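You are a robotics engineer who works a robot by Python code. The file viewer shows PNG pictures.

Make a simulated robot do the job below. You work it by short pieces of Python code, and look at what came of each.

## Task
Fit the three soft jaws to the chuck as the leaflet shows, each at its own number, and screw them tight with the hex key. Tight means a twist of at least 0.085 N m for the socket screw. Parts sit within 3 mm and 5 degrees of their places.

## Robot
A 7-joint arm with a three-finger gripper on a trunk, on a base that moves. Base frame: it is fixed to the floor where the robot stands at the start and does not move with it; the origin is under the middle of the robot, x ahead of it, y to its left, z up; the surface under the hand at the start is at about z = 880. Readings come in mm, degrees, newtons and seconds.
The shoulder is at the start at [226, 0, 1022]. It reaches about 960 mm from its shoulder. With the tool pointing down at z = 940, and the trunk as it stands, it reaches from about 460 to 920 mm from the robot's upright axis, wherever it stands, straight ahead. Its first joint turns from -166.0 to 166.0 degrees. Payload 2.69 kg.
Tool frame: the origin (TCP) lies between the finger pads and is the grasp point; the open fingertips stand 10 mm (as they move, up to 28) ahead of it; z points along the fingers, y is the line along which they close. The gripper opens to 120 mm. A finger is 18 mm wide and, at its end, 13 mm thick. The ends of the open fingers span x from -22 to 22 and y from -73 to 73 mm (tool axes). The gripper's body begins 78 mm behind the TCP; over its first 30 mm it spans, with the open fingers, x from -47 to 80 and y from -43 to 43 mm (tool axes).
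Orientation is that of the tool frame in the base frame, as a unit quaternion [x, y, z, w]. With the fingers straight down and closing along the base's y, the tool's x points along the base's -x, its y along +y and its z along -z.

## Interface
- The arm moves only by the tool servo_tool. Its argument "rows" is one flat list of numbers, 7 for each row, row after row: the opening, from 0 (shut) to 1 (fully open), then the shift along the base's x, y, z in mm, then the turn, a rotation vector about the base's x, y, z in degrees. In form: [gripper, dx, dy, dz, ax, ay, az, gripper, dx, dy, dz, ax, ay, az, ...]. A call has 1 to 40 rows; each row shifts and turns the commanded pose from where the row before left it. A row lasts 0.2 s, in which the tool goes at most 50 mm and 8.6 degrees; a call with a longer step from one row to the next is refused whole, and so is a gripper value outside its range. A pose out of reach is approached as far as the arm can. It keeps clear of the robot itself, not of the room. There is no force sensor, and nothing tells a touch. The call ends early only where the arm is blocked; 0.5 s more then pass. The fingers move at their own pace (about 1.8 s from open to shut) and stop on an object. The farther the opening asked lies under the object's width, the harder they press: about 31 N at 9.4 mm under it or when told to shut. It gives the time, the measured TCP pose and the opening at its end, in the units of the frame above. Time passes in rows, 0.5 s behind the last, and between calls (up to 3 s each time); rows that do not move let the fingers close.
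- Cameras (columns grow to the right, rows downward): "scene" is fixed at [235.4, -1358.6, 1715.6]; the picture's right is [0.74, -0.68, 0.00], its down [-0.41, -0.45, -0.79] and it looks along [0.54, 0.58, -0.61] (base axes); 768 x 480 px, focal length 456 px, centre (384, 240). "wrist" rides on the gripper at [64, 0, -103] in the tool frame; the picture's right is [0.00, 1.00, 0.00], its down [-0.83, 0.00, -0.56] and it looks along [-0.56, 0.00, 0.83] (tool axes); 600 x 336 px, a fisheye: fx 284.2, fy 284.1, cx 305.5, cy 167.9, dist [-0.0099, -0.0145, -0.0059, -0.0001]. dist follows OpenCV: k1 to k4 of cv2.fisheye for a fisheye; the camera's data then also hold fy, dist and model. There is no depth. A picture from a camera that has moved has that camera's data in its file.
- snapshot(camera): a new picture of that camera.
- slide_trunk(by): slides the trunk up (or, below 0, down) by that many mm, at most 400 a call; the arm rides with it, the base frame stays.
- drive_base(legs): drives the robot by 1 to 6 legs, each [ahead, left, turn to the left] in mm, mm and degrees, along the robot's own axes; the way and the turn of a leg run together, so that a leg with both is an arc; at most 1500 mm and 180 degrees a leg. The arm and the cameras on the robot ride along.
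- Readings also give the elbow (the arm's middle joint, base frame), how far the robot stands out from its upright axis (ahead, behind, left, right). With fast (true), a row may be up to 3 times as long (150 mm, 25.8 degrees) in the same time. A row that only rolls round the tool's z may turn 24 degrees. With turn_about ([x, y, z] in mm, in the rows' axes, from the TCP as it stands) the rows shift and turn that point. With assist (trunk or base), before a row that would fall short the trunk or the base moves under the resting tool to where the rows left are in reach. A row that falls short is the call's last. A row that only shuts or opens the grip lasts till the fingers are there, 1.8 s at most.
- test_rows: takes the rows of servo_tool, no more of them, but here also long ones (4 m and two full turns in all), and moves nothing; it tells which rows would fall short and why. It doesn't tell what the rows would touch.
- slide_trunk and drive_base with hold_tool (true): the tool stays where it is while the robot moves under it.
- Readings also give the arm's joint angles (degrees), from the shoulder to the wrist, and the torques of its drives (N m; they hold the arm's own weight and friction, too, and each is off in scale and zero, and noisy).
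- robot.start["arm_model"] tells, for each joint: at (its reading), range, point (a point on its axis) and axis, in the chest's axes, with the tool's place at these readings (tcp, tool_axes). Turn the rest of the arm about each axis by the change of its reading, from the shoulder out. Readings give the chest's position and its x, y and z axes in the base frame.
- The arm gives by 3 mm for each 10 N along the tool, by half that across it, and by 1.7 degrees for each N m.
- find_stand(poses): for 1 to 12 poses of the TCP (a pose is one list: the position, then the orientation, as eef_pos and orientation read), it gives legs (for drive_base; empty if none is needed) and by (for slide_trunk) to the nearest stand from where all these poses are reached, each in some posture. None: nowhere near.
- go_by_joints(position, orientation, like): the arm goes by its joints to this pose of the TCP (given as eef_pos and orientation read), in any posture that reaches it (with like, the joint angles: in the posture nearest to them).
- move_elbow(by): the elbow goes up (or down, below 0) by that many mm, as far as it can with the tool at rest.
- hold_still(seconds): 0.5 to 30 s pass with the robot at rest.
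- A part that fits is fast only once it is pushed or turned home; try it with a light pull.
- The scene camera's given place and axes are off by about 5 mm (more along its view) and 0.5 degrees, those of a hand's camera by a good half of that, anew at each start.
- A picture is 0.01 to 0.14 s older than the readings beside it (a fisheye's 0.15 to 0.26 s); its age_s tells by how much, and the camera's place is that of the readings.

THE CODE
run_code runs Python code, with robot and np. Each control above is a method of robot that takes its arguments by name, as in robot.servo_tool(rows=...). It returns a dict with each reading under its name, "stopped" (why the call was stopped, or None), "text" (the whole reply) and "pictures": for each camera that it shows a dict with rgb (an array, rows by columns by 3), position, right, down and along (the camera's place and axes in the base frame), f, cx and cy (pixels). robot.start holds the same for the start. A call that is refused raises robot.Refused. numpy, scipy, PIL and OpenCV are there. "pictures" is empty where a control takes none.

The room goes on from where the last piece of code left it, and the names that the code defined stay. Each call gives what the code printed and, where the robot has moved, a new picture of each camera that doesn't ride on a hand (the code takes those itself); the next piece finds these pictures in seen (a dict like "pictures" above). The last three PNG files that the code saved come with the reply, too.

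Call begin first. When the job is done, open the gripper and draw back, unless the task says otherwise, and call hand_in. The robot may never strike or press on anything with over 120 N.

Request:
begin()

```text
The code runs in /workdir/runs/start0.
clock: 0.0
eef_pos: [655.7, 42.1, 1000.1]
orientation: [0.0, 1.0, 0.0, 0.0]
finger_gap: 120.0
joint angles: [-62.2, 104.9, 68.0, 107.9, 68.3, 105.4, 128.4]
joint torques: [0.67, 16.24, -7.94, -1.15, -0.01, 0.06, 0.08]
elbow: [414.6, 290.3, 1125.0]
trunk travel left (down, up): [-599.0, 14.0]
robot x, y, heading: [1.4, 0.1, -0.1]
stands out: [706.0, 306.0, 357.0, 306.0]
chest position: [126.0, -0.1, 1021.4]
chest axes: [[1.0, 0.0, 0.0], [0.0, 1.0, 0.0], [0.0, 0.0, 1.0]]
at 0 s; pictures: scene
```

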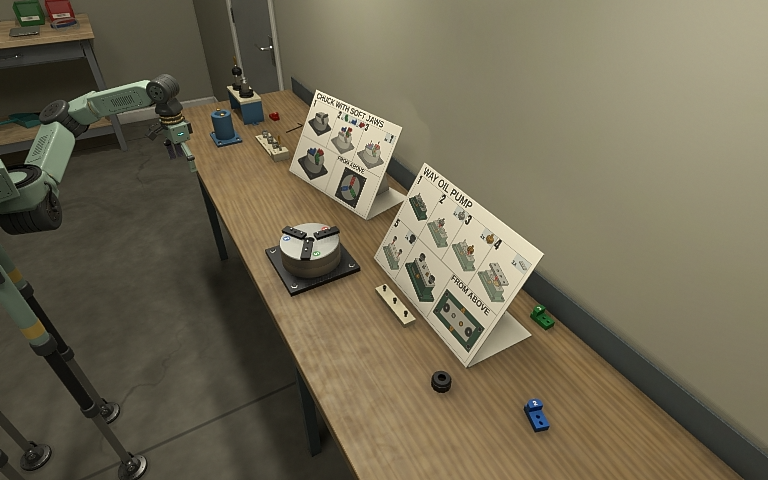

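```python
from PIL import Image
import cv2
print(robot.start.keys())
print(robot.start['arm_model'])
r=robot.snapshot(camera='wrist')
print(r['text'])
p=r['pictures']['wrist']
print({k:v for k,v in p.items() if k!='rgb'})
Image.fromarray(p['rgb']).resize((1200,672),Image.LANCZOS).save('w.png')
s=robot.start['pictures']['scene']
print({k:v for k,v in s.items() if k!='rgb'})
Image.fromarray(s['rgb']).crop((180,50,440,240)).resize((1300,950),Image.LANCZOS).save('s1.png')
Image.fromarray(s['rgb']).crop((250,150,600,450)).resize((1225,1050),Image.LANCZOS).save('s2.png')
```

```text
dict_keys(['stopped', 'text', 'clock', 'eef_pos', 'orientation', 'finger_gap', 'joint angles', 'joint torques', 'elbow', 'trunk travel left (down, up)', 'robot x, y, heading', 'stands out', 'chest position', 'chest axes', 'pictures', 'arm_model'])
{'at': [-62.23, 104.95, 67.96, 107.89, 68.27, 105.41, 128.45], 'range': [[-164.0, 164.0], [-66.0, 124.0], [-147.0, 147.0], [2.0, 147.0], [-164.0, 164.0], [-115.0, 115.0], [-172.0, 172.0]], 'point': [[100.0, 0.0, 100.0], [100.0, 0.0, 0.0], [148.6, 92.3, 27.9], [289.4, 289.5, 105.6], [381.9, 225.6, 148.8], [528.7, 40.8, 213.9], [528.7, 40.8, 143.9]], 'axis': [[0.0, 0.0, -1.0], [0.8849, -0.4659, 0.0], [0.4501, 0.8549, 0.2579], [0.4434, 0.0368, -0.8956], [0.5994, -0.7551, 0.2657], [0.7832, 0.6217, -0.0001], [0.0, -0.0001, -1.0]], 'slides': [False, False, False, False, False, False, False], 'tcp': [528.7, 40.8, -21.5], 'tool_axes': [[-1.0, 0.0001, 0.0], [0.0001, 1.0, -0.0001], [0.0, -0.0001, -1.0]]}
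taken
{'position': array([ 589.6,   40.3, 1103.5]), 'right': array([-3.2e-03,  1.0e+00, -1.0e-04]), 'down': array([0.831 , 0.0028, 0.5563]), 'along': array([ 0.5563,  0.0016, -0.8311]), 'f': 284.2, 'cx': 305.5, 'cy': 167.9, 'fy': 284.1, 'dist': array([-0.0099, -0.0145, -0.0059, -0.0001]), 'model': 'fisheye', 'age_s': 0.198}
{'position': array([  235.4, -1358.6,  1715.6]), 'right': array([ 0.737 , -0.6759,  0.    ]), 'down': array([-0.4124, -0.4496, -0.7923]), 'along': array([ 0.5355,  0.5839, -0.6101]), 'f': 455.8, 'cx': 384.0, 'cy': 240.0, 'age_s': 0.058}
at 0 s; pictures: w.png, s1.png, s2.png
```

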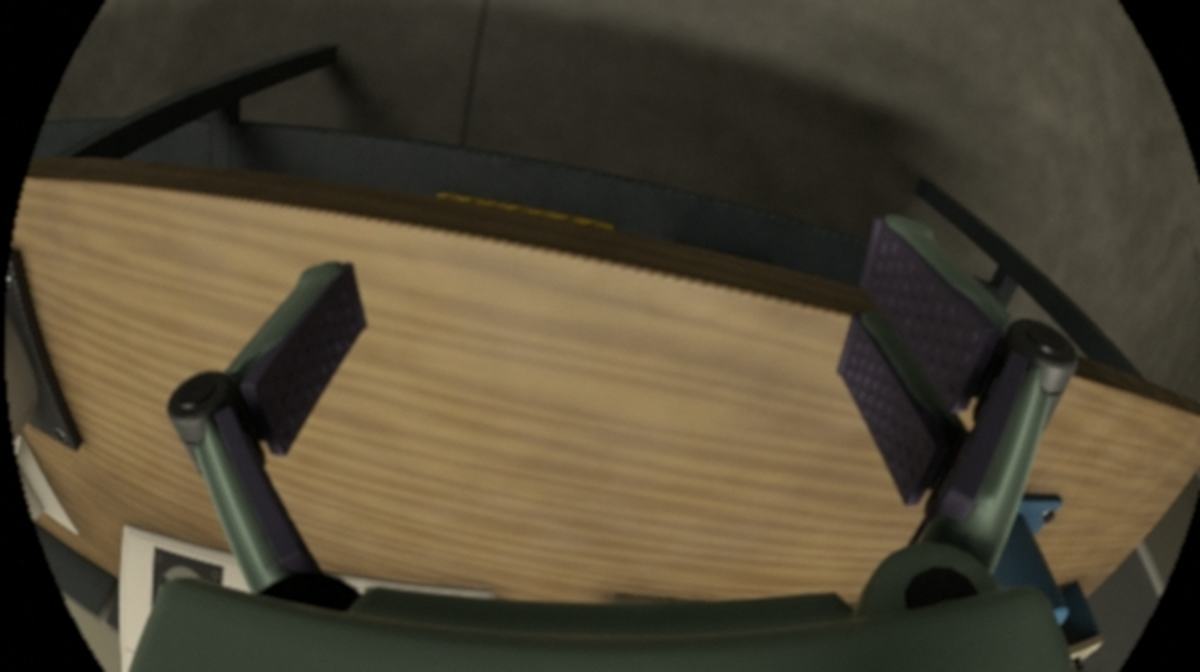

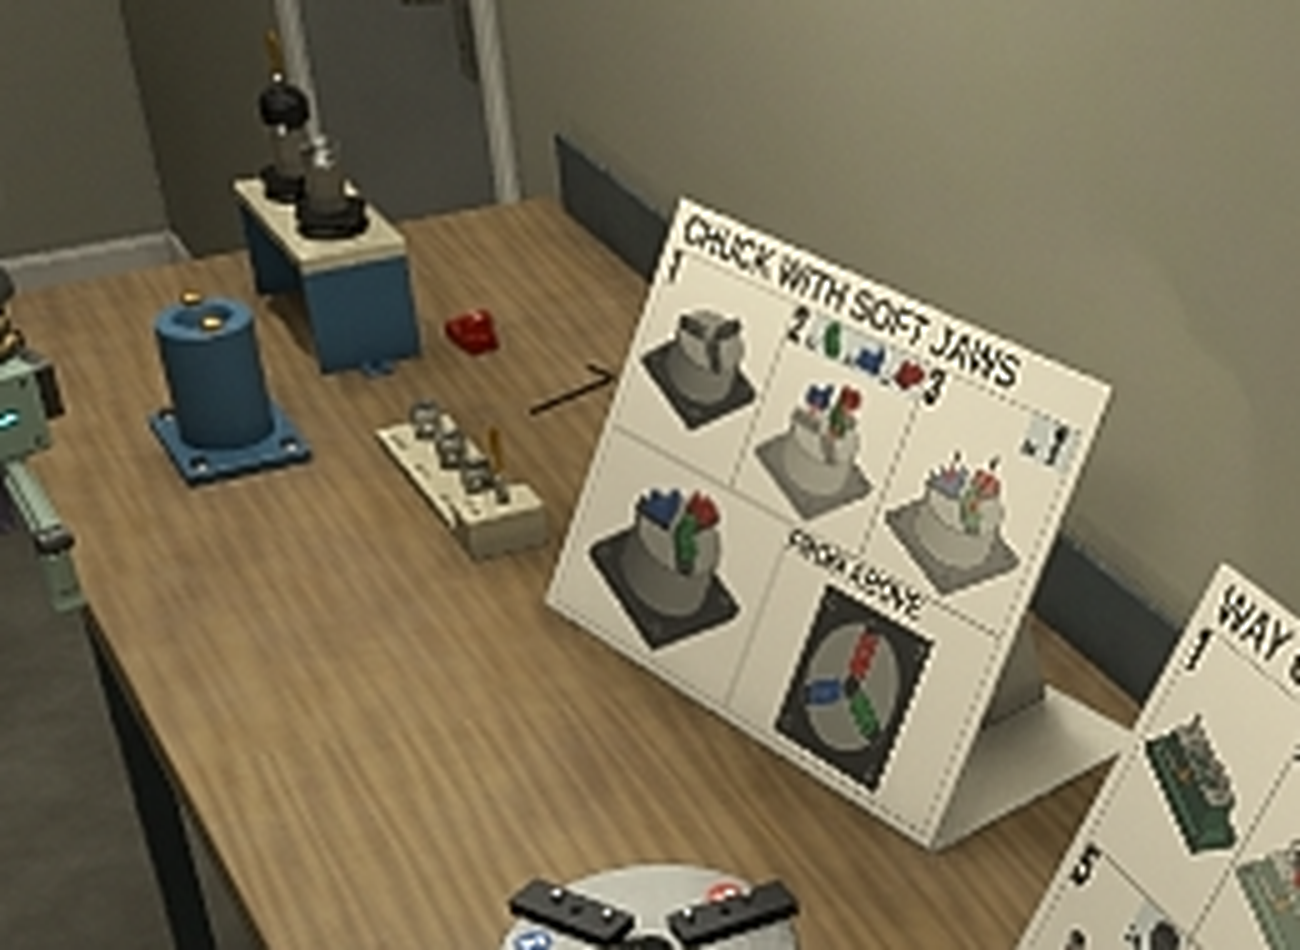

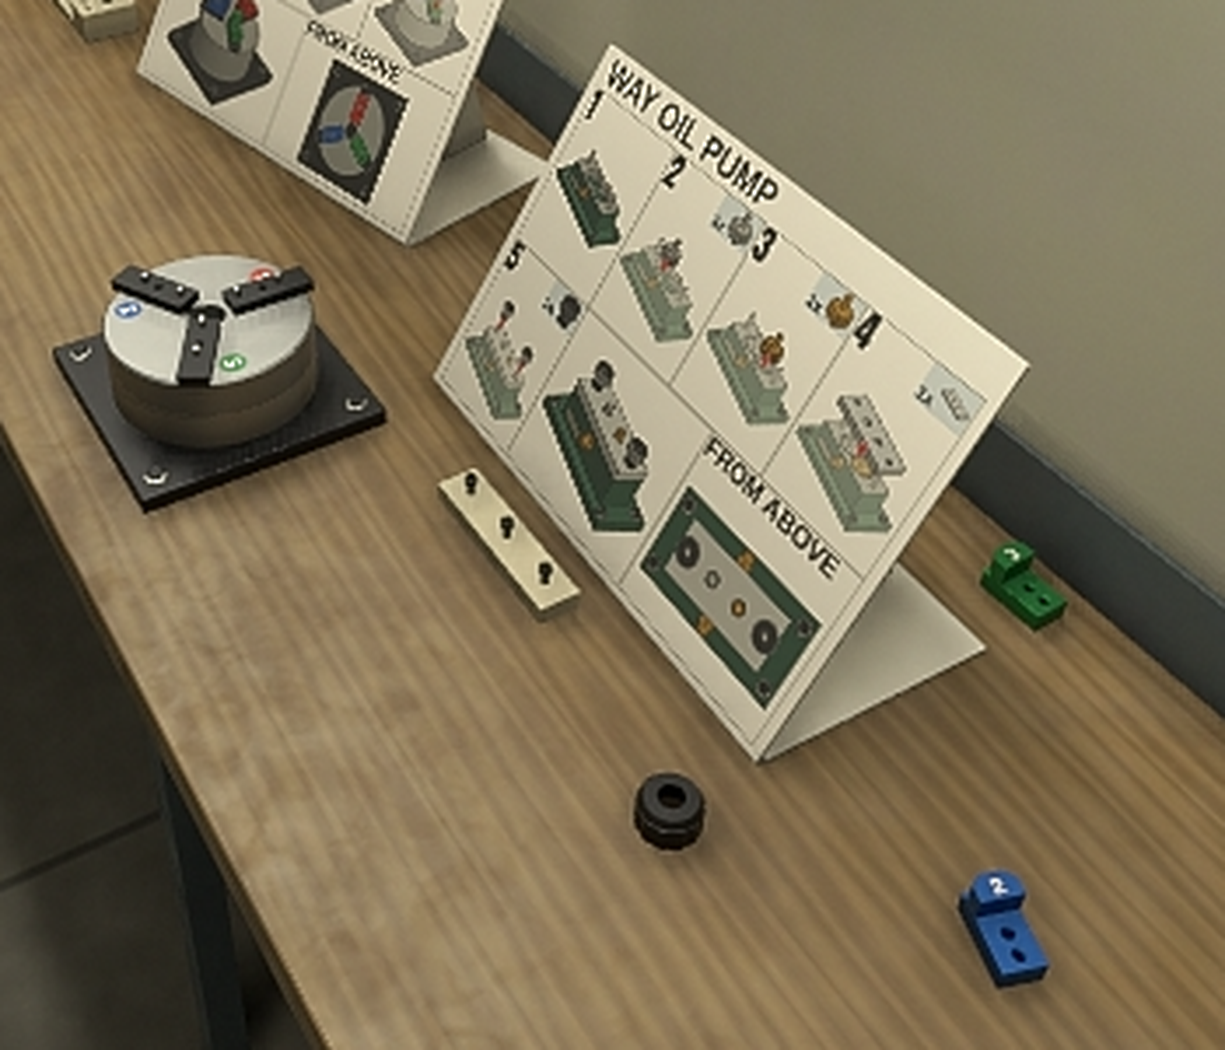

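```python
from scipy.spatial.transform import Rotation as Rot
def ray(p,u,v):
    if p.get('model')=='fisheye':
        K=np.array([[p['f'],0,p['cx']],[0,p['fy'],p['cy']],[0,0,1.]])
        xd=(u-p['cx'])/p['f']; yd=(v-p['cy'])/p['fy']
        td=np.hypot(xd,yd); k=p['dist']; t=td
        for i in range(20):
            f=t*(1+k[0]*t**2+k[1]*t**4+k[2]*t**6+k[3]*t**8)-td
            df=1+3*k[0]*t**2+5*k[1]*t**4+7*k[2]*t**6+9*k[3]*t**8
            t-=f/df
        s=np.sin(t)/max(td,1e-9)
        c=np.array([xd*s,yd*s,np.cos(t)])
    else:
        c=np.array([(u-p['cx'])/p['f'],(v-p['cy'])/p['f'],1.])
    d=c[0]*np.array(p['right'])+c[1]*np.array(p['down'])+c[2]*np.array(p['along'])
    return d/np.linalg.norm(d)
def onz(p,u,v,z):
    d=ray(p,u,v); o=np.array(p['position'])
    return o+d*(z-o[2])/d[2]
def proj(p,X):
    X=np.atleast_2d(np.array(X,float))-np.array(p['position'])
    c=np.stack([X@np.array(p['right']),X@np.array(p['down']),X@np.array(p['along'])],1)
    if p.get('model')=='fisheye':
        r=np.hypot(c[:,0],c[:,1]); t=np.arctan2(r,c[:,2]); k=p['dist']
        td=t*(1+k[0]*t**2+k[1]*t**4+k[2]*t**6+k[3]*t**8)
        s=td/np.maximum(r,1e-9)
        return np.stack([p['cx']+p['f']*c[:,0]*s,p['cy']+p['fy']*c[:,1]*s],1)
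    return np.stack([p['cx']+p['f']*c[:,0]/c[:,2],p['cy']+p['f']*c[:,1]/c[:,2]],1)
np.set_printoptions(precision=2,suppress=True,linewidth=150)
S0=s
for n,(u,v,z) in dict(chuck=(310,238,950),plate1=(292,295,880),plate2=(360,270,880),plate3=(266,253,880),blue=(537,417,890),green=(542,318,890),red=(274,117,890),key1=(286,132,882),key2=(302,125,882),screw1=(384,287,905),screw2=(395,299,905),screw3=(406,312,905),ring=(441,381,890),
   leafA_L=(289,171,880),leafA_R=(366,219,880),leafB_L=(374,258,880),leafB_R=(467,367,880),leafB_back=(531,335,880),leafA_back=(408,197,880),holder=(283,158,880),cyl=(226,138,880),stand=(255,121,880),edge1=(358,479,880),edge2=(197,172,880),back1=(745,479,880),back2=(292,90,880)).items():
    print(n,onz(s,u,v,z))
```

```text
chuck [ 762.51 -480.7   950.  ]
plate1 [ 634.4  -569.93  880.  ]
plate2 [ 827.86 -614.29  880.  ]
plate3 [ 675.11 -373.29  880.  ]
blue [  795.6 -1194.5   890. ]
green [ 1033.01 -1056.71   890.  ]
red [1212.31  450.42  890.  ]
key1 [1172.4   290.87  882.  ]
key2 [1265.64  305.62  882.  ]
screw1 [ 813.03 -728.75  905.  ]
screw2 [ 804.01 -779.2   905.  ]
screw3 [ 793.17 -829.13  905.  ]
ring [  718.18 -1010.77   890.  ]
leafA_L [992.86  -7.01 880.  ]
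leafA_R [1000.78 -438.93  880.  ]
leafB_L [ 890.77 -601.71  880.  ]
leafB_R [  793.36 -1021.14   880.  ]
leafB_back [  976.15 -1065.2    880.  ]
leafA_back [1192.52 -436.57  880.  ]
holder [1033.15   97.13  880.  ]
cyl [954.22 415.34 880.  ]
stand [1135.94  490.97  880.  ]
edge1 [  461.27 -1043.52   880.  ]
edge2 [735.94 218.28 880.  ]
back1 [  971.13 -1511.1    880.  ]
back2 [1485.02  718.16  880.  ]
at 0 s; pictures: none, as the robot has not moved
```

```python
ST={'last':robot.start,'g':1.0}
def upd(r):
    ST['last']=r; return r
def pose():
    r=ST['last']; return np.array(r['eef_pos'],float),Rot.from_quat(r['orientation'])
RD=Rot.from_quat([0,1,0,0])
def Rz(a): return Rot.from_euler('z',a,degrees=True)
def Ry(a): return Rot.from_euler('y',a,degrees=True)
def Rx(a): return Rot.from_euler('x',a,degrees=True)
def ori(yaw=0,tilt=0):
    # tilt>0: fingers lean toward the yaw direction
    return Rz(yaw)*Ry(-tilt)*RD
def mkrows(p0,R0,p1,R1,g,step=40,astep=7.5,nmin=1):
    d=np.array(p1,float)-p0; rv=(R1*R0.inv()).as_rotvec(degrees=True)
    n=max(nmin,int(np.ceil(np.linalg.norm(d)/step)),int(np.ceil(np.linalg.norm(rv)/astep)))
    return [[g,*(d/n),*(rv/n)] for i in range(n)]
def send(rows,**kw):
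    r=None
    for i in range(0,len(rows),40):
        r=upd(robot.servo_tool(rows=[float(x) for row in rows[i:i+40] for x in row],**kw))
        if r['stopped']: print('STOPPED',r['stopped']); break
    return r
def move(p1=None,R1=None,g=None,step=40,astep=7.5,v=True,**kw):
    p0,R0=pose()
    if p1 is None: p1=p0
    if R1 is None: R1=R0
    if g is not None: ST['g']=g
    r=send(mkrows(p0,R0,p1,R1,ST['g'],step,astep),**kw)
    p,R=pose()
    if v: print('at',p,'err',p-np.array(p1),'aerr',(R*R1.inv()).as_rotvec(degrees=True),'gap',r['finger_gap'],'q',r['joint angles'],'t',r['clock'])
    return r
def snap(name=None,sc=2,rot=True,cam='wrist'):
    r=robot.snapshot(camera=cam); p=r['pictures'][cam]
    if name:
        im=Image.fromarray(p['rgb'])
        im=im.resize((im.width*sc,im.height*sc),Image.LANCZOS)
        if rot: im=im.rotate(180)
        im.save(name)
    return p
r=move([655,42,1120],ori(0,0))
print(r['text']); print(r['pictures'].keys())
r=move([800,-200,1200],ori(0,30))
P1=snap('w.png')
```

```text
at [ 654.7   41.  1121.2] err [-0.3 -1.   1.2] aerr [-0.11  0.    0.  ] gap 120.0 q [-60.2, 117.2, 62.3, 93.4, 58.6, 112.6, 133.6] t 1.1
clock: 1.1
eef_pos: [654.7, 41.0, 1121.2]
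orientation: [0.0, 1.0, -0.001, 0.0]
finger_gap: 120.0
joint angles: [-60.2, 117.2, 62.3, 93.4, 58.6, 112.6, 133.6]
joint torques: [1.12, 15.29, -6.85, -1.89, 0.06, 0.07, 0.05]
elbow: [407.9, 259.4, 1200.0]
joints allow a turn about the tool's z of: [40.0, -310.0]
trunk travel left (down, up): [-599.0, 14.0]
robot x, y, heading: [1.4, 0.1, -0.1]
stands out: [706.0, 306.0, 327.0, 306.0]
chest position: [126.1, 0.0, 1021.4]
chest axes: [[1.0, 0.0, -0.0002], [0.0, 1.0, -0.0001], [0.0002, 0.0001, 1.0]]
dict_keys([])
at [ 799.3 -198.8 1199.1] err [-0.7  1.2 -0.9] aerr [0.08 0.23 0.14] gap 120.0 q [-18.7, 121.0, 67.6, 70.7, 92.1, 103.5, 125.1] t 3.2
at 3 s; pictures: scene, w.png
```

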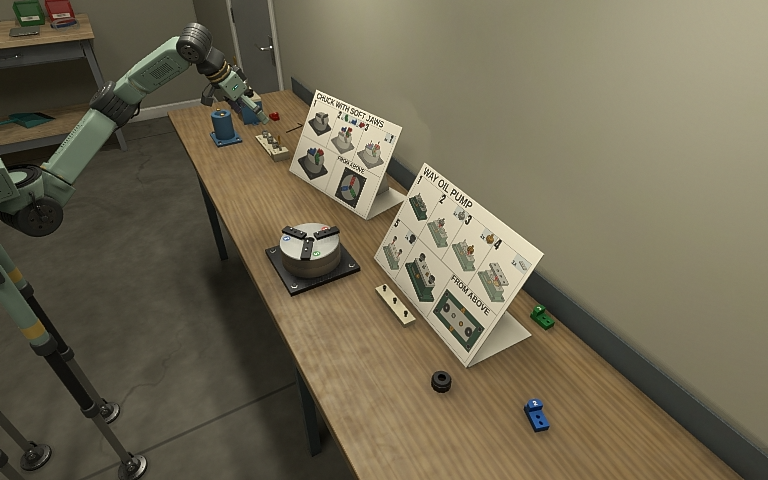

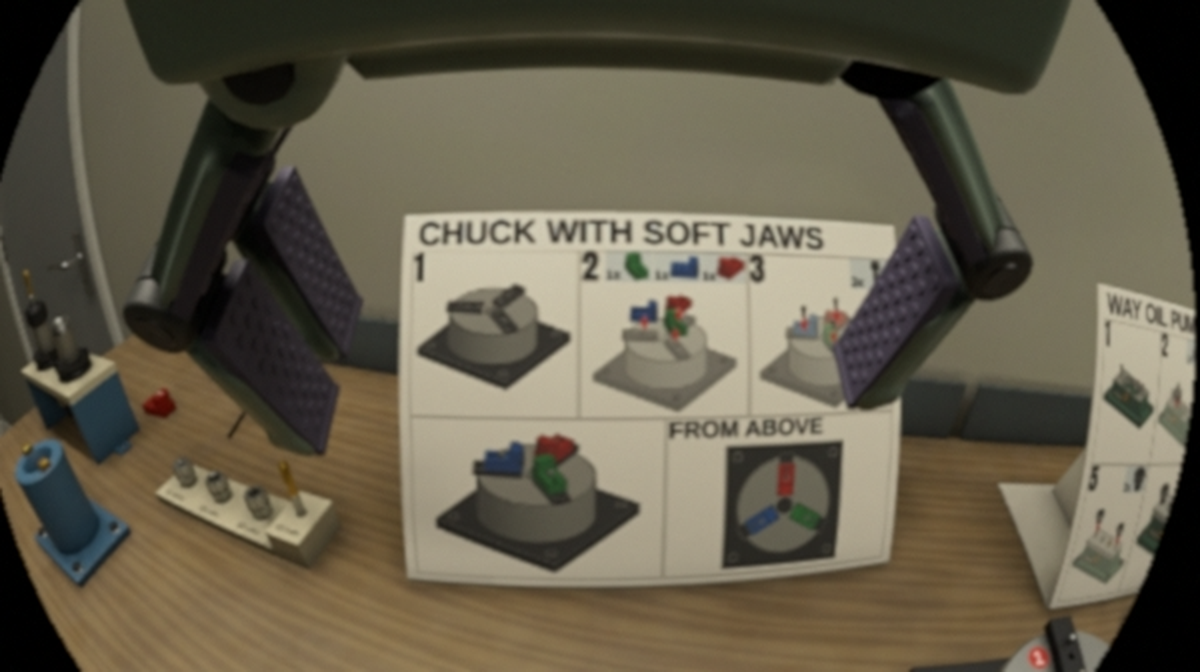

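```python
def tri(obs):
    A=np.zeros((3,3)); b=np.zeros(3)
    for p,u,v in obs:
        d=ray(p,u,v); M=np.eye(3)-np.outer(d,d); A+=M; b+=M@np.array(p['position'])
    X=np.linalg.solve(A,b)
    res=[np.linalg.norm(proj(p,X)[0]-[u,v]) for p,u,v in obs]
    return X,np.array(res)
def W(u,v,sc=2): # from rotated, scaled display to raw pixel
    return 599-((u+.5)/sc-.5), 335-((v+.5)/sc-.5)
for a,b in [((317,90),(405,215)),((402,127),(895,226)),((289,171),(407,577)),((366,219),(890,560)),((425,163),(1099,285)),((374,258),(1050,607))]:
    print(tri([(S0,*a),(P1,*W(*b))]))
```

```text
(array([1124.57,  -46.4 , 1156.48]), array([2.17, 4.33]))
(array([1128.48, -462.03, 1153.79]), array([2.41, 3.98]))
(array([964.78, -55.78, 909.67]), array([0.26, 0.55]))
(array([ 980.14, -460.85,  898.15]), array([0.96, 1.66]))
(array([1026.  , -651.6 , 1148.13]), array([2.18, 3.15]))
(array([ 880.65, -612.88,  892.13]), array([0.18, 0.26]))
at 3 s; pictures: none, as the robot has not moved
```

```python
move([850,-250,1150],ori(0,30))
r=upd(robot.drive_base(legs=[[200,-250,-12]],hold_tool=True)); print(r['text'])
```

```text
at [ 850.1 -251.8 1148.9] err [ 0.1 -1.8 -1.1] aerr [ 0.31 -0.27 -0.27] gap 120.0 q [-8.5, 117.2, 75.8, 61.4, 97.2, 97.5, 127.2] t 4.2
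clock: 11.0
eef_pos: [847.7, -253.5, 1148.8]
orientation: [0.004, 0.965, -0.002, 0.264]
finger_gap: 120.0
joint angles: [-74.6, 102.1, 44.1, 108.8, 86.3, 108.8, 131.6]
joint torques: [0.53, 15.82, -6.59, -1.07, 0.64, -0.54, 0.12]
elbow: [573.9, -22.8, 1123.9]
trunk travel left (down, up): [-599.0, 14.0]
robot x, y, heading: [168.1, -272.0, -11.9]
stands out: [687.0, 306.0, 396.0, 306.0]
chest position: [293.4, -296.6, 1021.6]
chest axes: [[0.9774, -0.2115, -0.0002], [0.2115, 0.9774, 0.0003], [0.0001, -0.0004, 1.0]]
at 11 s; pictures: scene
```

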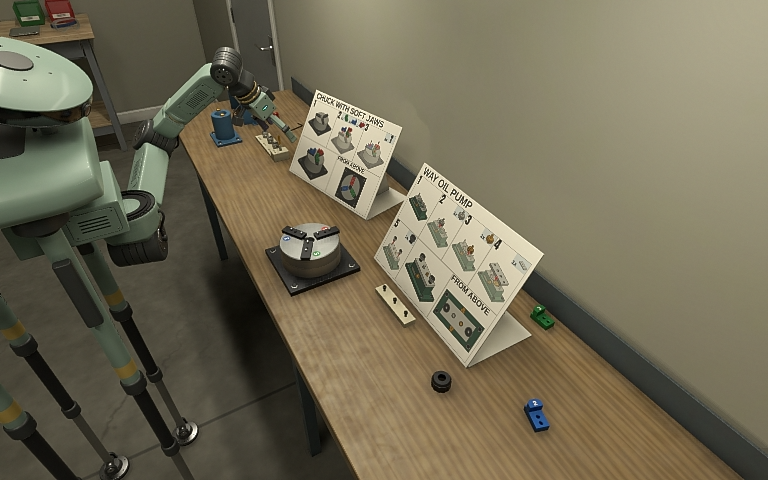

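```python
move([1000,-260,1112],ori(0,30)); Pa=snap('a.png')
move([1000,-375,1112],ori(0,30)); Pb=snap('b.png')
move([935,-350,1000],ori(0,30)); Pc=snap('c.png')
```

```text
at [1000.5 -260.9 1112.3] err [ 0.5 -0.9  0.3] aerr [-0.03  0.34  0.11] gap 120.0 q [-63.2, 107.1, 62.9, 85.2, 92.8, 94.3, 142.9] t 12.3
at [ 999.5 -374.9 1111.7] err [-0.5  0.1 -0.3] aerr [0.27 0.09 0.31] gap 120.0 q [-52.0, 110.9, 66.9, 85.8, 93.2, 94.5, 131.0] t 13.3
at [ 934.3 -348.8 1001.7] err [-0.7  1.2  1.7] aerr [-0.27 -0.38 -0.31] gap 120.0 q [-65.3, 101.0, 69.3, 111.5, 98.3, 89.3, 120.7] t 14.5
at 14 s; pictures: scene, a.png, b.png, c.png
```

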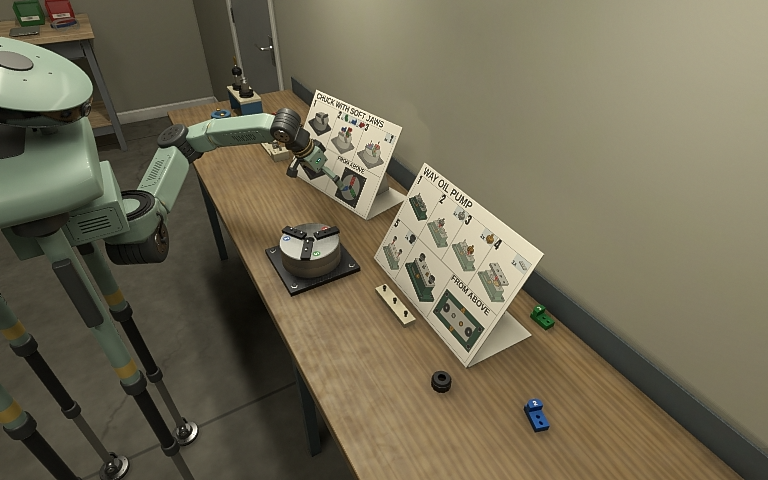

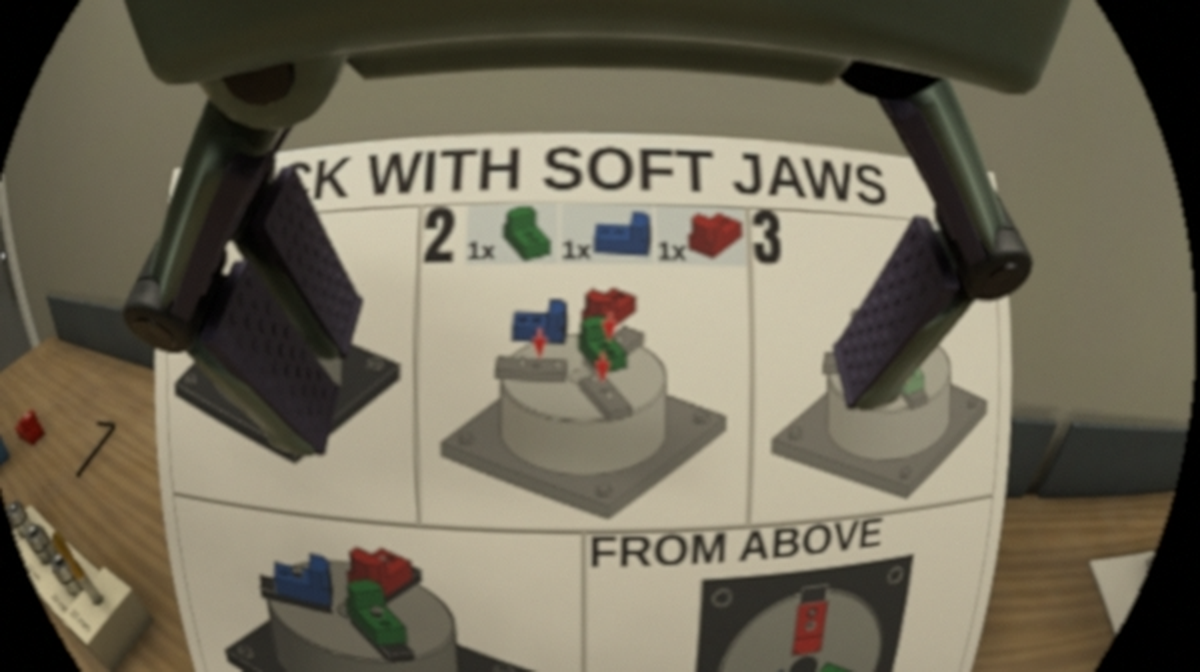

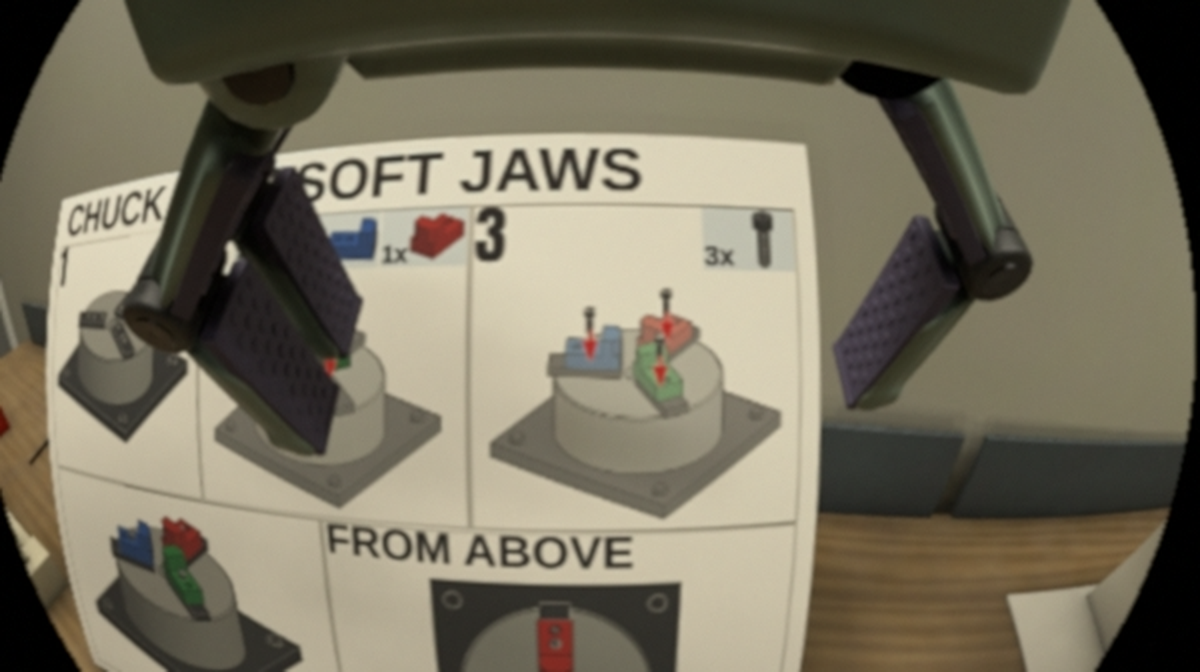

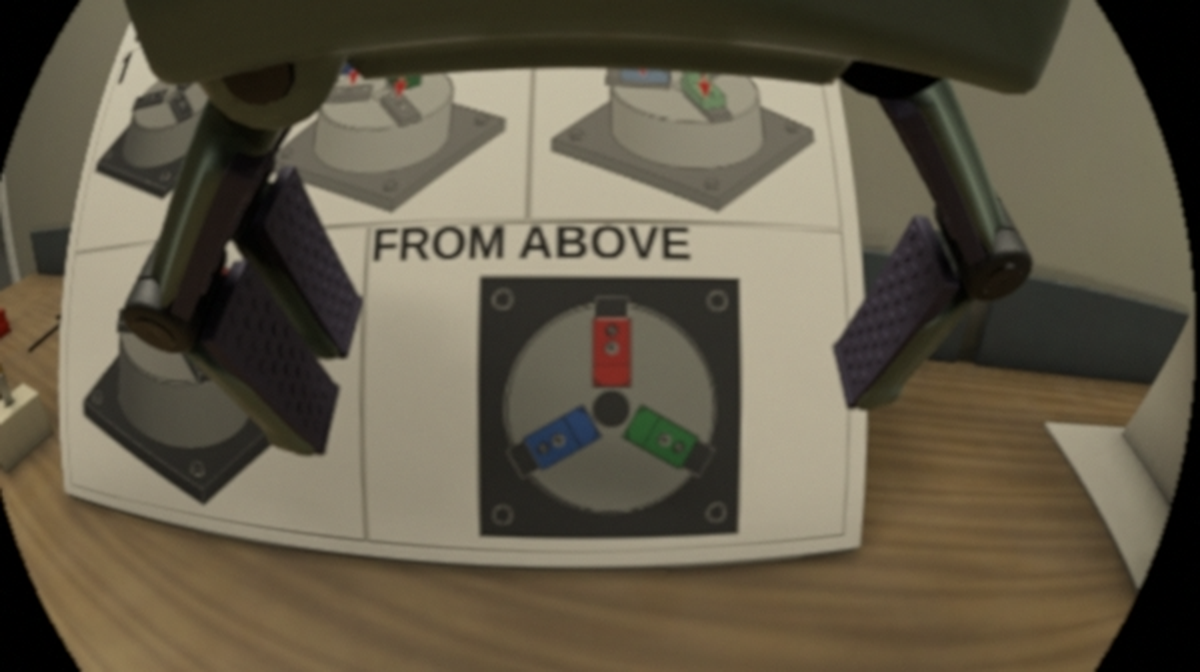

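```python
move([880,-380,1080],ori(-12,10))
move([755,-480,1060],ori(-12,0)); C1=snap('a.png')
move([810,-490,1050],ori(-12,-25)); C2=snap('b.png')
```

```text
at [ 879.9 -381.8 1080.8] err [-0.1 -1.8  0.8] aerr [-0.22 -0.01 -0.  ] gap 120.0 q [-56.6, 109.1, 62.8, 95.2, 74.2, 106.7, 134.2] t 15.9
at [ 755.1 -479.4 1057.5] err [ 0.1  0.6 -2.5] aerr [ 0.34 -0.04  0.18] gap 120.0 q [-48.4, 112.2, 62.8, 107.4, 59.6, 107.2, 110.6] t 17.3
at [ 811.7 -489.9 1050.4] err [1.7 0.1 0.4] aerr [-0.23  0.47 -0.4 ] gap 120.0 q [-35.0, 118.3, 86.8, 77.7, 42.7, 115.4, 128.6] t 18.6
at 19 s; pictures: scene, a.png, b.png
```

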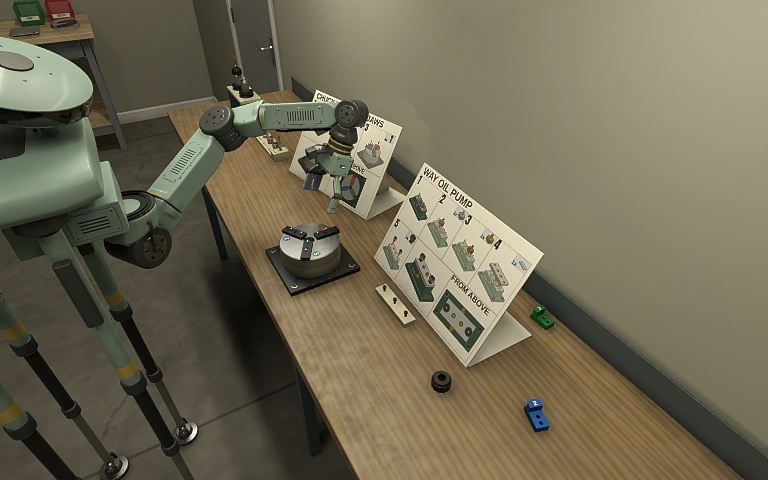

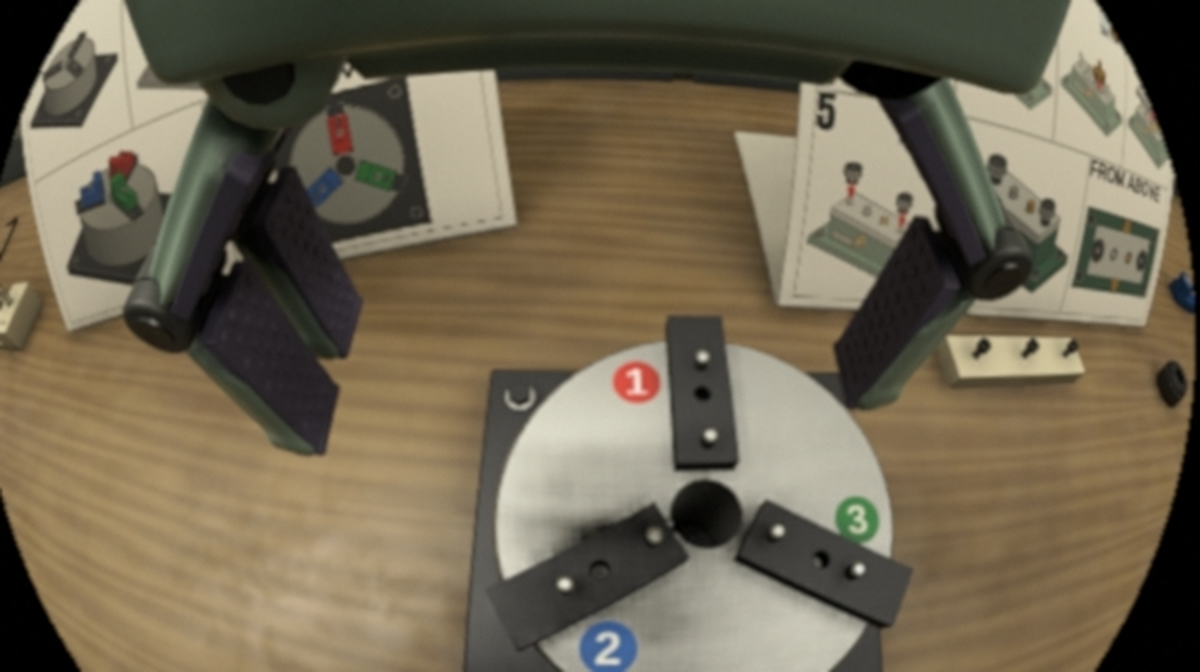

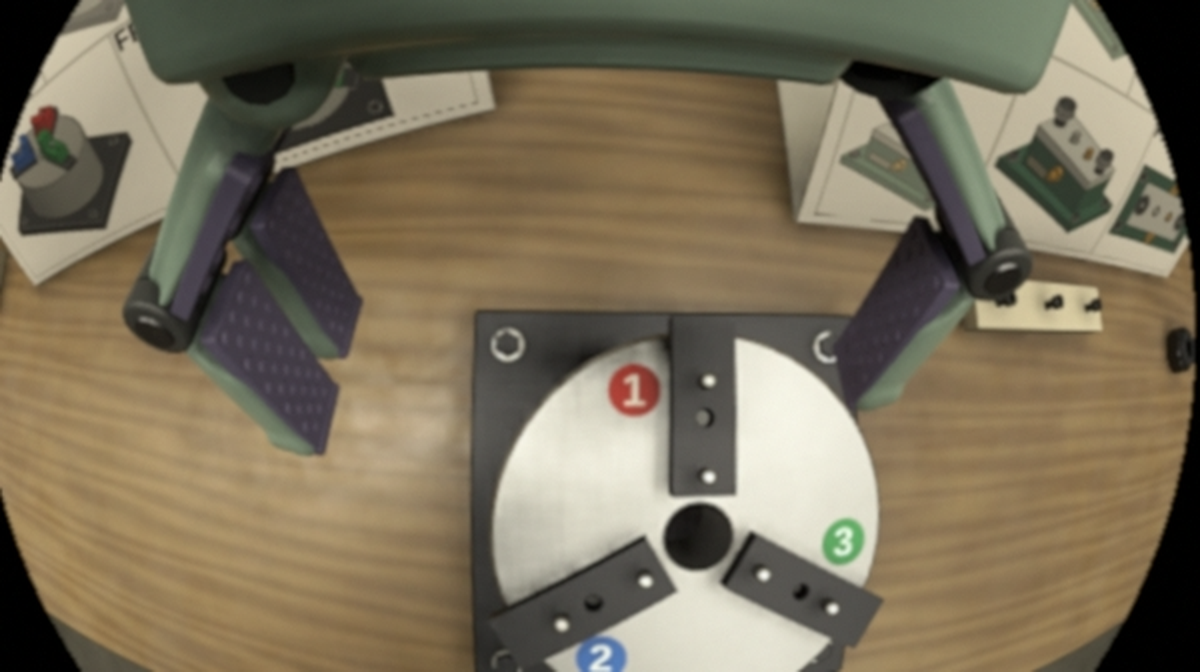

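```python
def still(t=0.5):
    return upd(robot.hold_still(seconds=t))
def look(name=None,**k):
    r=still(0.5); p=snap(name,**k); p['tcp']=np.array(r['eef_pos']); p['quat']=np.array(r['orientation']); p['q']=r['joint angles']; p['gap']=r['finger_gap']
    return p
for a,b in [((637,382),(633,390)),((857,519),(843,541)),((607,648),(601,660)),((702,393),(704,417)),((702,357),(708,381)),((706,513),(698,537))]:
    print(tri([(C1,*W(*a)),(C2,*W(*b))]))
```

```text
(array([ 805.56, -507.48,  942.01]), array([2.53, 2.76]))
(array([ 719.45, -582.9 ,  944.1 ]), array([1.71, 1.6 ]))
(array([ 696.91, -470.56,  947.11]), array([2.52, 2.21]))
(array([ 788.84, -531.18,  952.61]), array([2.27, 2.43]))
(array([ 802.18, -534.34,  959.16]), array([2.15, 2.37]))
(array([ 740.42, -520.2 ,  943.96]), array([2.21, 2.14]))
at 19 s; pictures: none, as the robot has not moved
```

```python
CC=np.array([740,-520,944.])
views=[]
def viewpose(c,yaw,tilt,back,h):
    R=ori(yaw,tilt)
    return np.array(c)+Rz(yaw).apply([-back,0,h]),R
for yaw,tilt,back,h in [(-12,0,20,110),(-12,0,20,65),(-12,-20,-5,70),(-55,0,20,70),(30,0,20,70),(78,0,20,100),(78,0,20,60),(125,0,20,70),(168,0,20,70),(168,0,20,110)]:
    p,R=viewpose(CC,yaw,tilt,back,h)
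    r=move(p,R)
    if r['stopped']: break
    views.append(look())
def sheet(ps,name,cols=3,rot=True):
    ims=[Image.fromarray(p['rgb']).rotate(180 if rot else 0) for p in ps]
    w,h=ims[0].size; rows=(len(ims)+cols-1)//cols
    S=Image.new('RGB',(w*cols,h*rows))
    for i,im in enumerate(ims): S.paste(im,(w*(i%cols),h*(i//cols)))
    S.save(name)
sheet(views,'a.png')
```

```text
at [ 719.1 -515.8 1054.1] err [-1.34  0.04  0.1 ] aerr [-0.3  -0.66 -0.06] gap 120.0 q [-46.5, 117.5, 64.6, 110.9, 55.3, 100.8, 105.6] t 19.8
at [ 720.2 -515.9 1008.6] err [-0.24 -0.06 -0.4 ] aerr [-0.13 -0.1   0.52] gap 120.0 q [-46.5, 114.4, 68.6, 115.4, 58.8, 97.1, 103.8] t 21.0
at [ 746.7 -521.2 1015.7] err [ 1.81 -0.16  1.7 ] aerr [ 0.14  0.28 -0.62] gap 120.0 q [-37.3, 110.5, 76.1, 96.3, 48.5, 109.2, 111.7] t 22.5
at [ 728.4 -502.6 1012.7] err [-0.13  1.02 -1.3 ] aerr [-0.36  0.06 -0.18] gap 120.0 q [-45.7, 107.9, 64.6, 114.9, 62.3, 103.6, 146.1] t 24.9
at [ 721.5 -531.6 1013.5] err [-1.18 -1.6  -0.5 ] aerr [-0.03  0.11  0.38] gap 120.0 q [-43.2, 114.0, 68.7, 113.2, 59.4, 98.4, 60.6] t 28.1
at [ 736.  -537.1 1044.2] err [0.16 2.46 0.2 ] aerr [-0.06  0.25  0.23] gap 120.0 q [-41.3, 116.4, 68.2, 106.9, 57.6, 101.0, 15.7] t 30.4
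at [ 735.9 -540.4 1002.8] err [ 0.06 -0.84 -1.2 ] aerr [ 0.48 -0.05 -0.02] gap 120.0 q [-41.2, 114.0, 71.7, 111.1, 61.0, 97.4, 14.3] t 31.7
at [ 751.9 -537.7 1014. ] err [ 0.43 -1.32  0.  ] aerr [ 0.15 -0.21 -0.18] gap 120.0 q [-41.8, 115.3, 72.2, 108.0, 60.4, 97.6, -29.3] t 34.0
at [ 759.  -524.2 1015.1] err [-0.56 -0.04  1.1 ] aerr [ 0.1  -0.13  0.29] gap 120.0 q [-44.0, 115.4, 72.0, 108.0, 60.2, 97.6, -70.6] t 36.0
at [ 759.  -523.  1055.1] err [-0.56  1.16  1.1 ] aerr [-0.01 -0.11  0.07] gap 120.0 q [-43.5, 118.0, 69.2, 103.7, 57.3, 101.1, -68.9] t 37.1
at 38 s; pictures: scene, a.png
```

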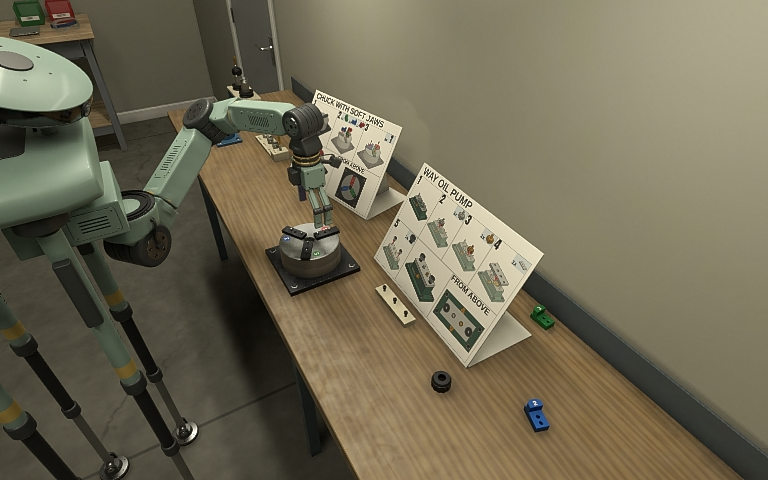

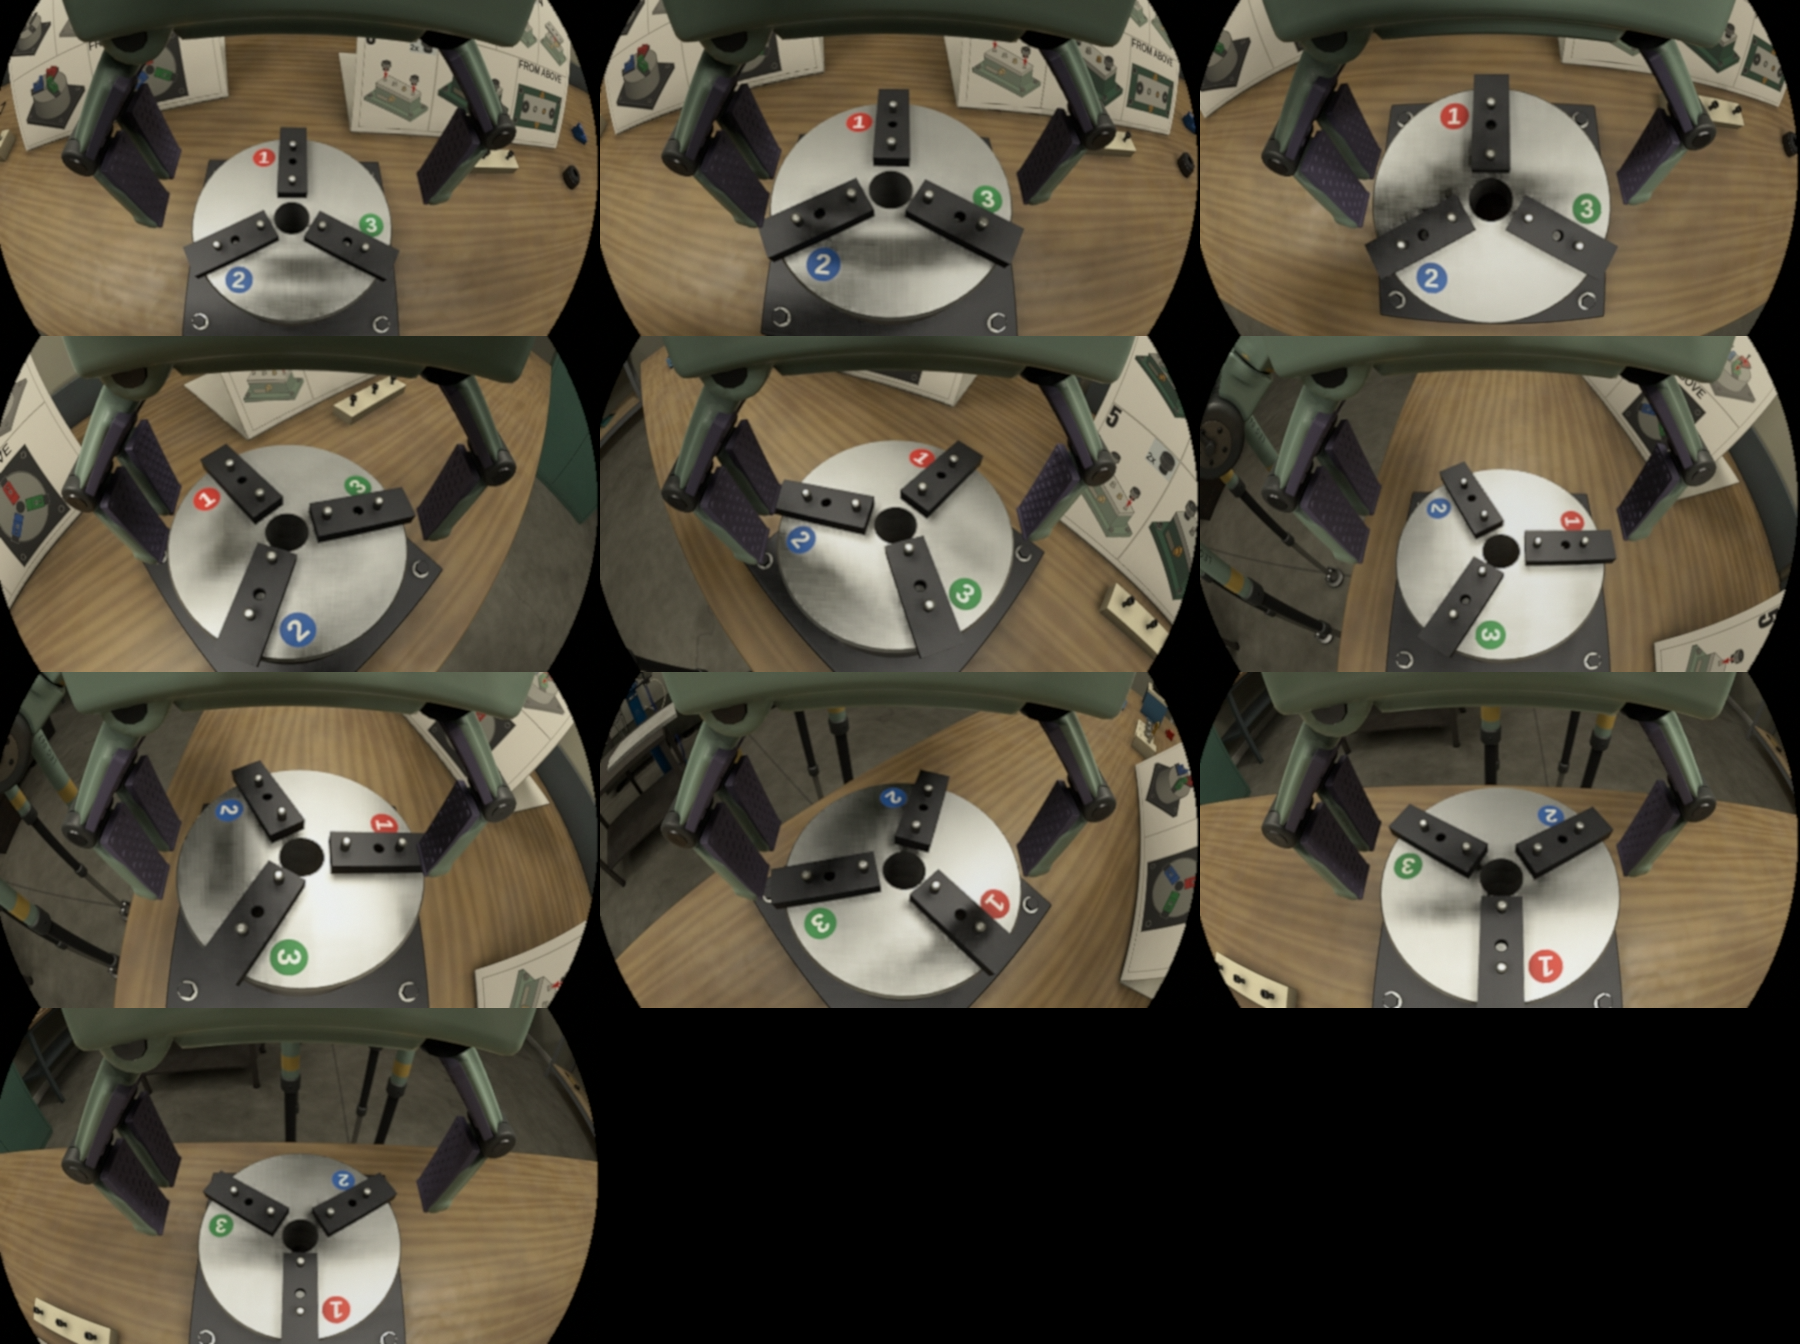

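```python
def ortho(p,c,yaw=0,half=(100,100),res=0.25,ax=None):
    # picture: up = yaw direction, right = its right
    if ax is None:
        up=Rz(yaw).apply([1,0,0]); rt=Rz(yaw).apply([0,-1,0])
    else: up,rt=ax
    xs=np.arange(-half[0],half[0],res); ys=np.arange(-half[1],half[1],res)
    X,Y=np.meshgrid(xs,ys)
    P=np.array(c)[None]+X.reshape(-1,1)*np.array(rt)[None]-Y.reshape(-1,1)*np.array(up)[None]
    uv=proj(p,P).astype(np.float32).reshape(X.shape+(2,))
    return cv2.remap(p['rgb'],uv[...,0],uv[...,1],cv2.INTER_CUBIC)
def gam(im,g=0.6): return (255*(im/255.)**g).astype(np.uint8)
def tile(ims,name,cols=3):
    h,w=ims[0].shape[:2]; rows=(len(ims)+cols-1)//cols
    S=np.zeros((h*rows,w*cols,3),np.uint8)
    for i,im in enumerate(ims): S[h*(i//cols):h*(i//cols+1),w*(i%cols):w*(i%cols+1)]=im
    Image.fromarray(S).save(name)
def grid(im,res,step=10,col=(0,255,255)):
    im=im.copy(); h,w=im.shape[:2]; o=im.copy()
    for k in range(-40,41):
        x=int(round(w/2+k*step/res)); y=int(round(h/2+k*step/res))
        c=(255,0,0) if k==0 else col
        cv2.line(o,(x,0),(x,h),c,1); cv2.line(o,(0,y),(w,y),c,1)
    return cv2.addWeighted(im,0.7,o,0.3,0)
tile([grid(gam(ortho(views[i],[740,-520,953],-12,res=0.33)),0.33) for i in [1,2,3,6,7,8]],'a.png')
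```

```text
at 38 s; pictures: a.png
```

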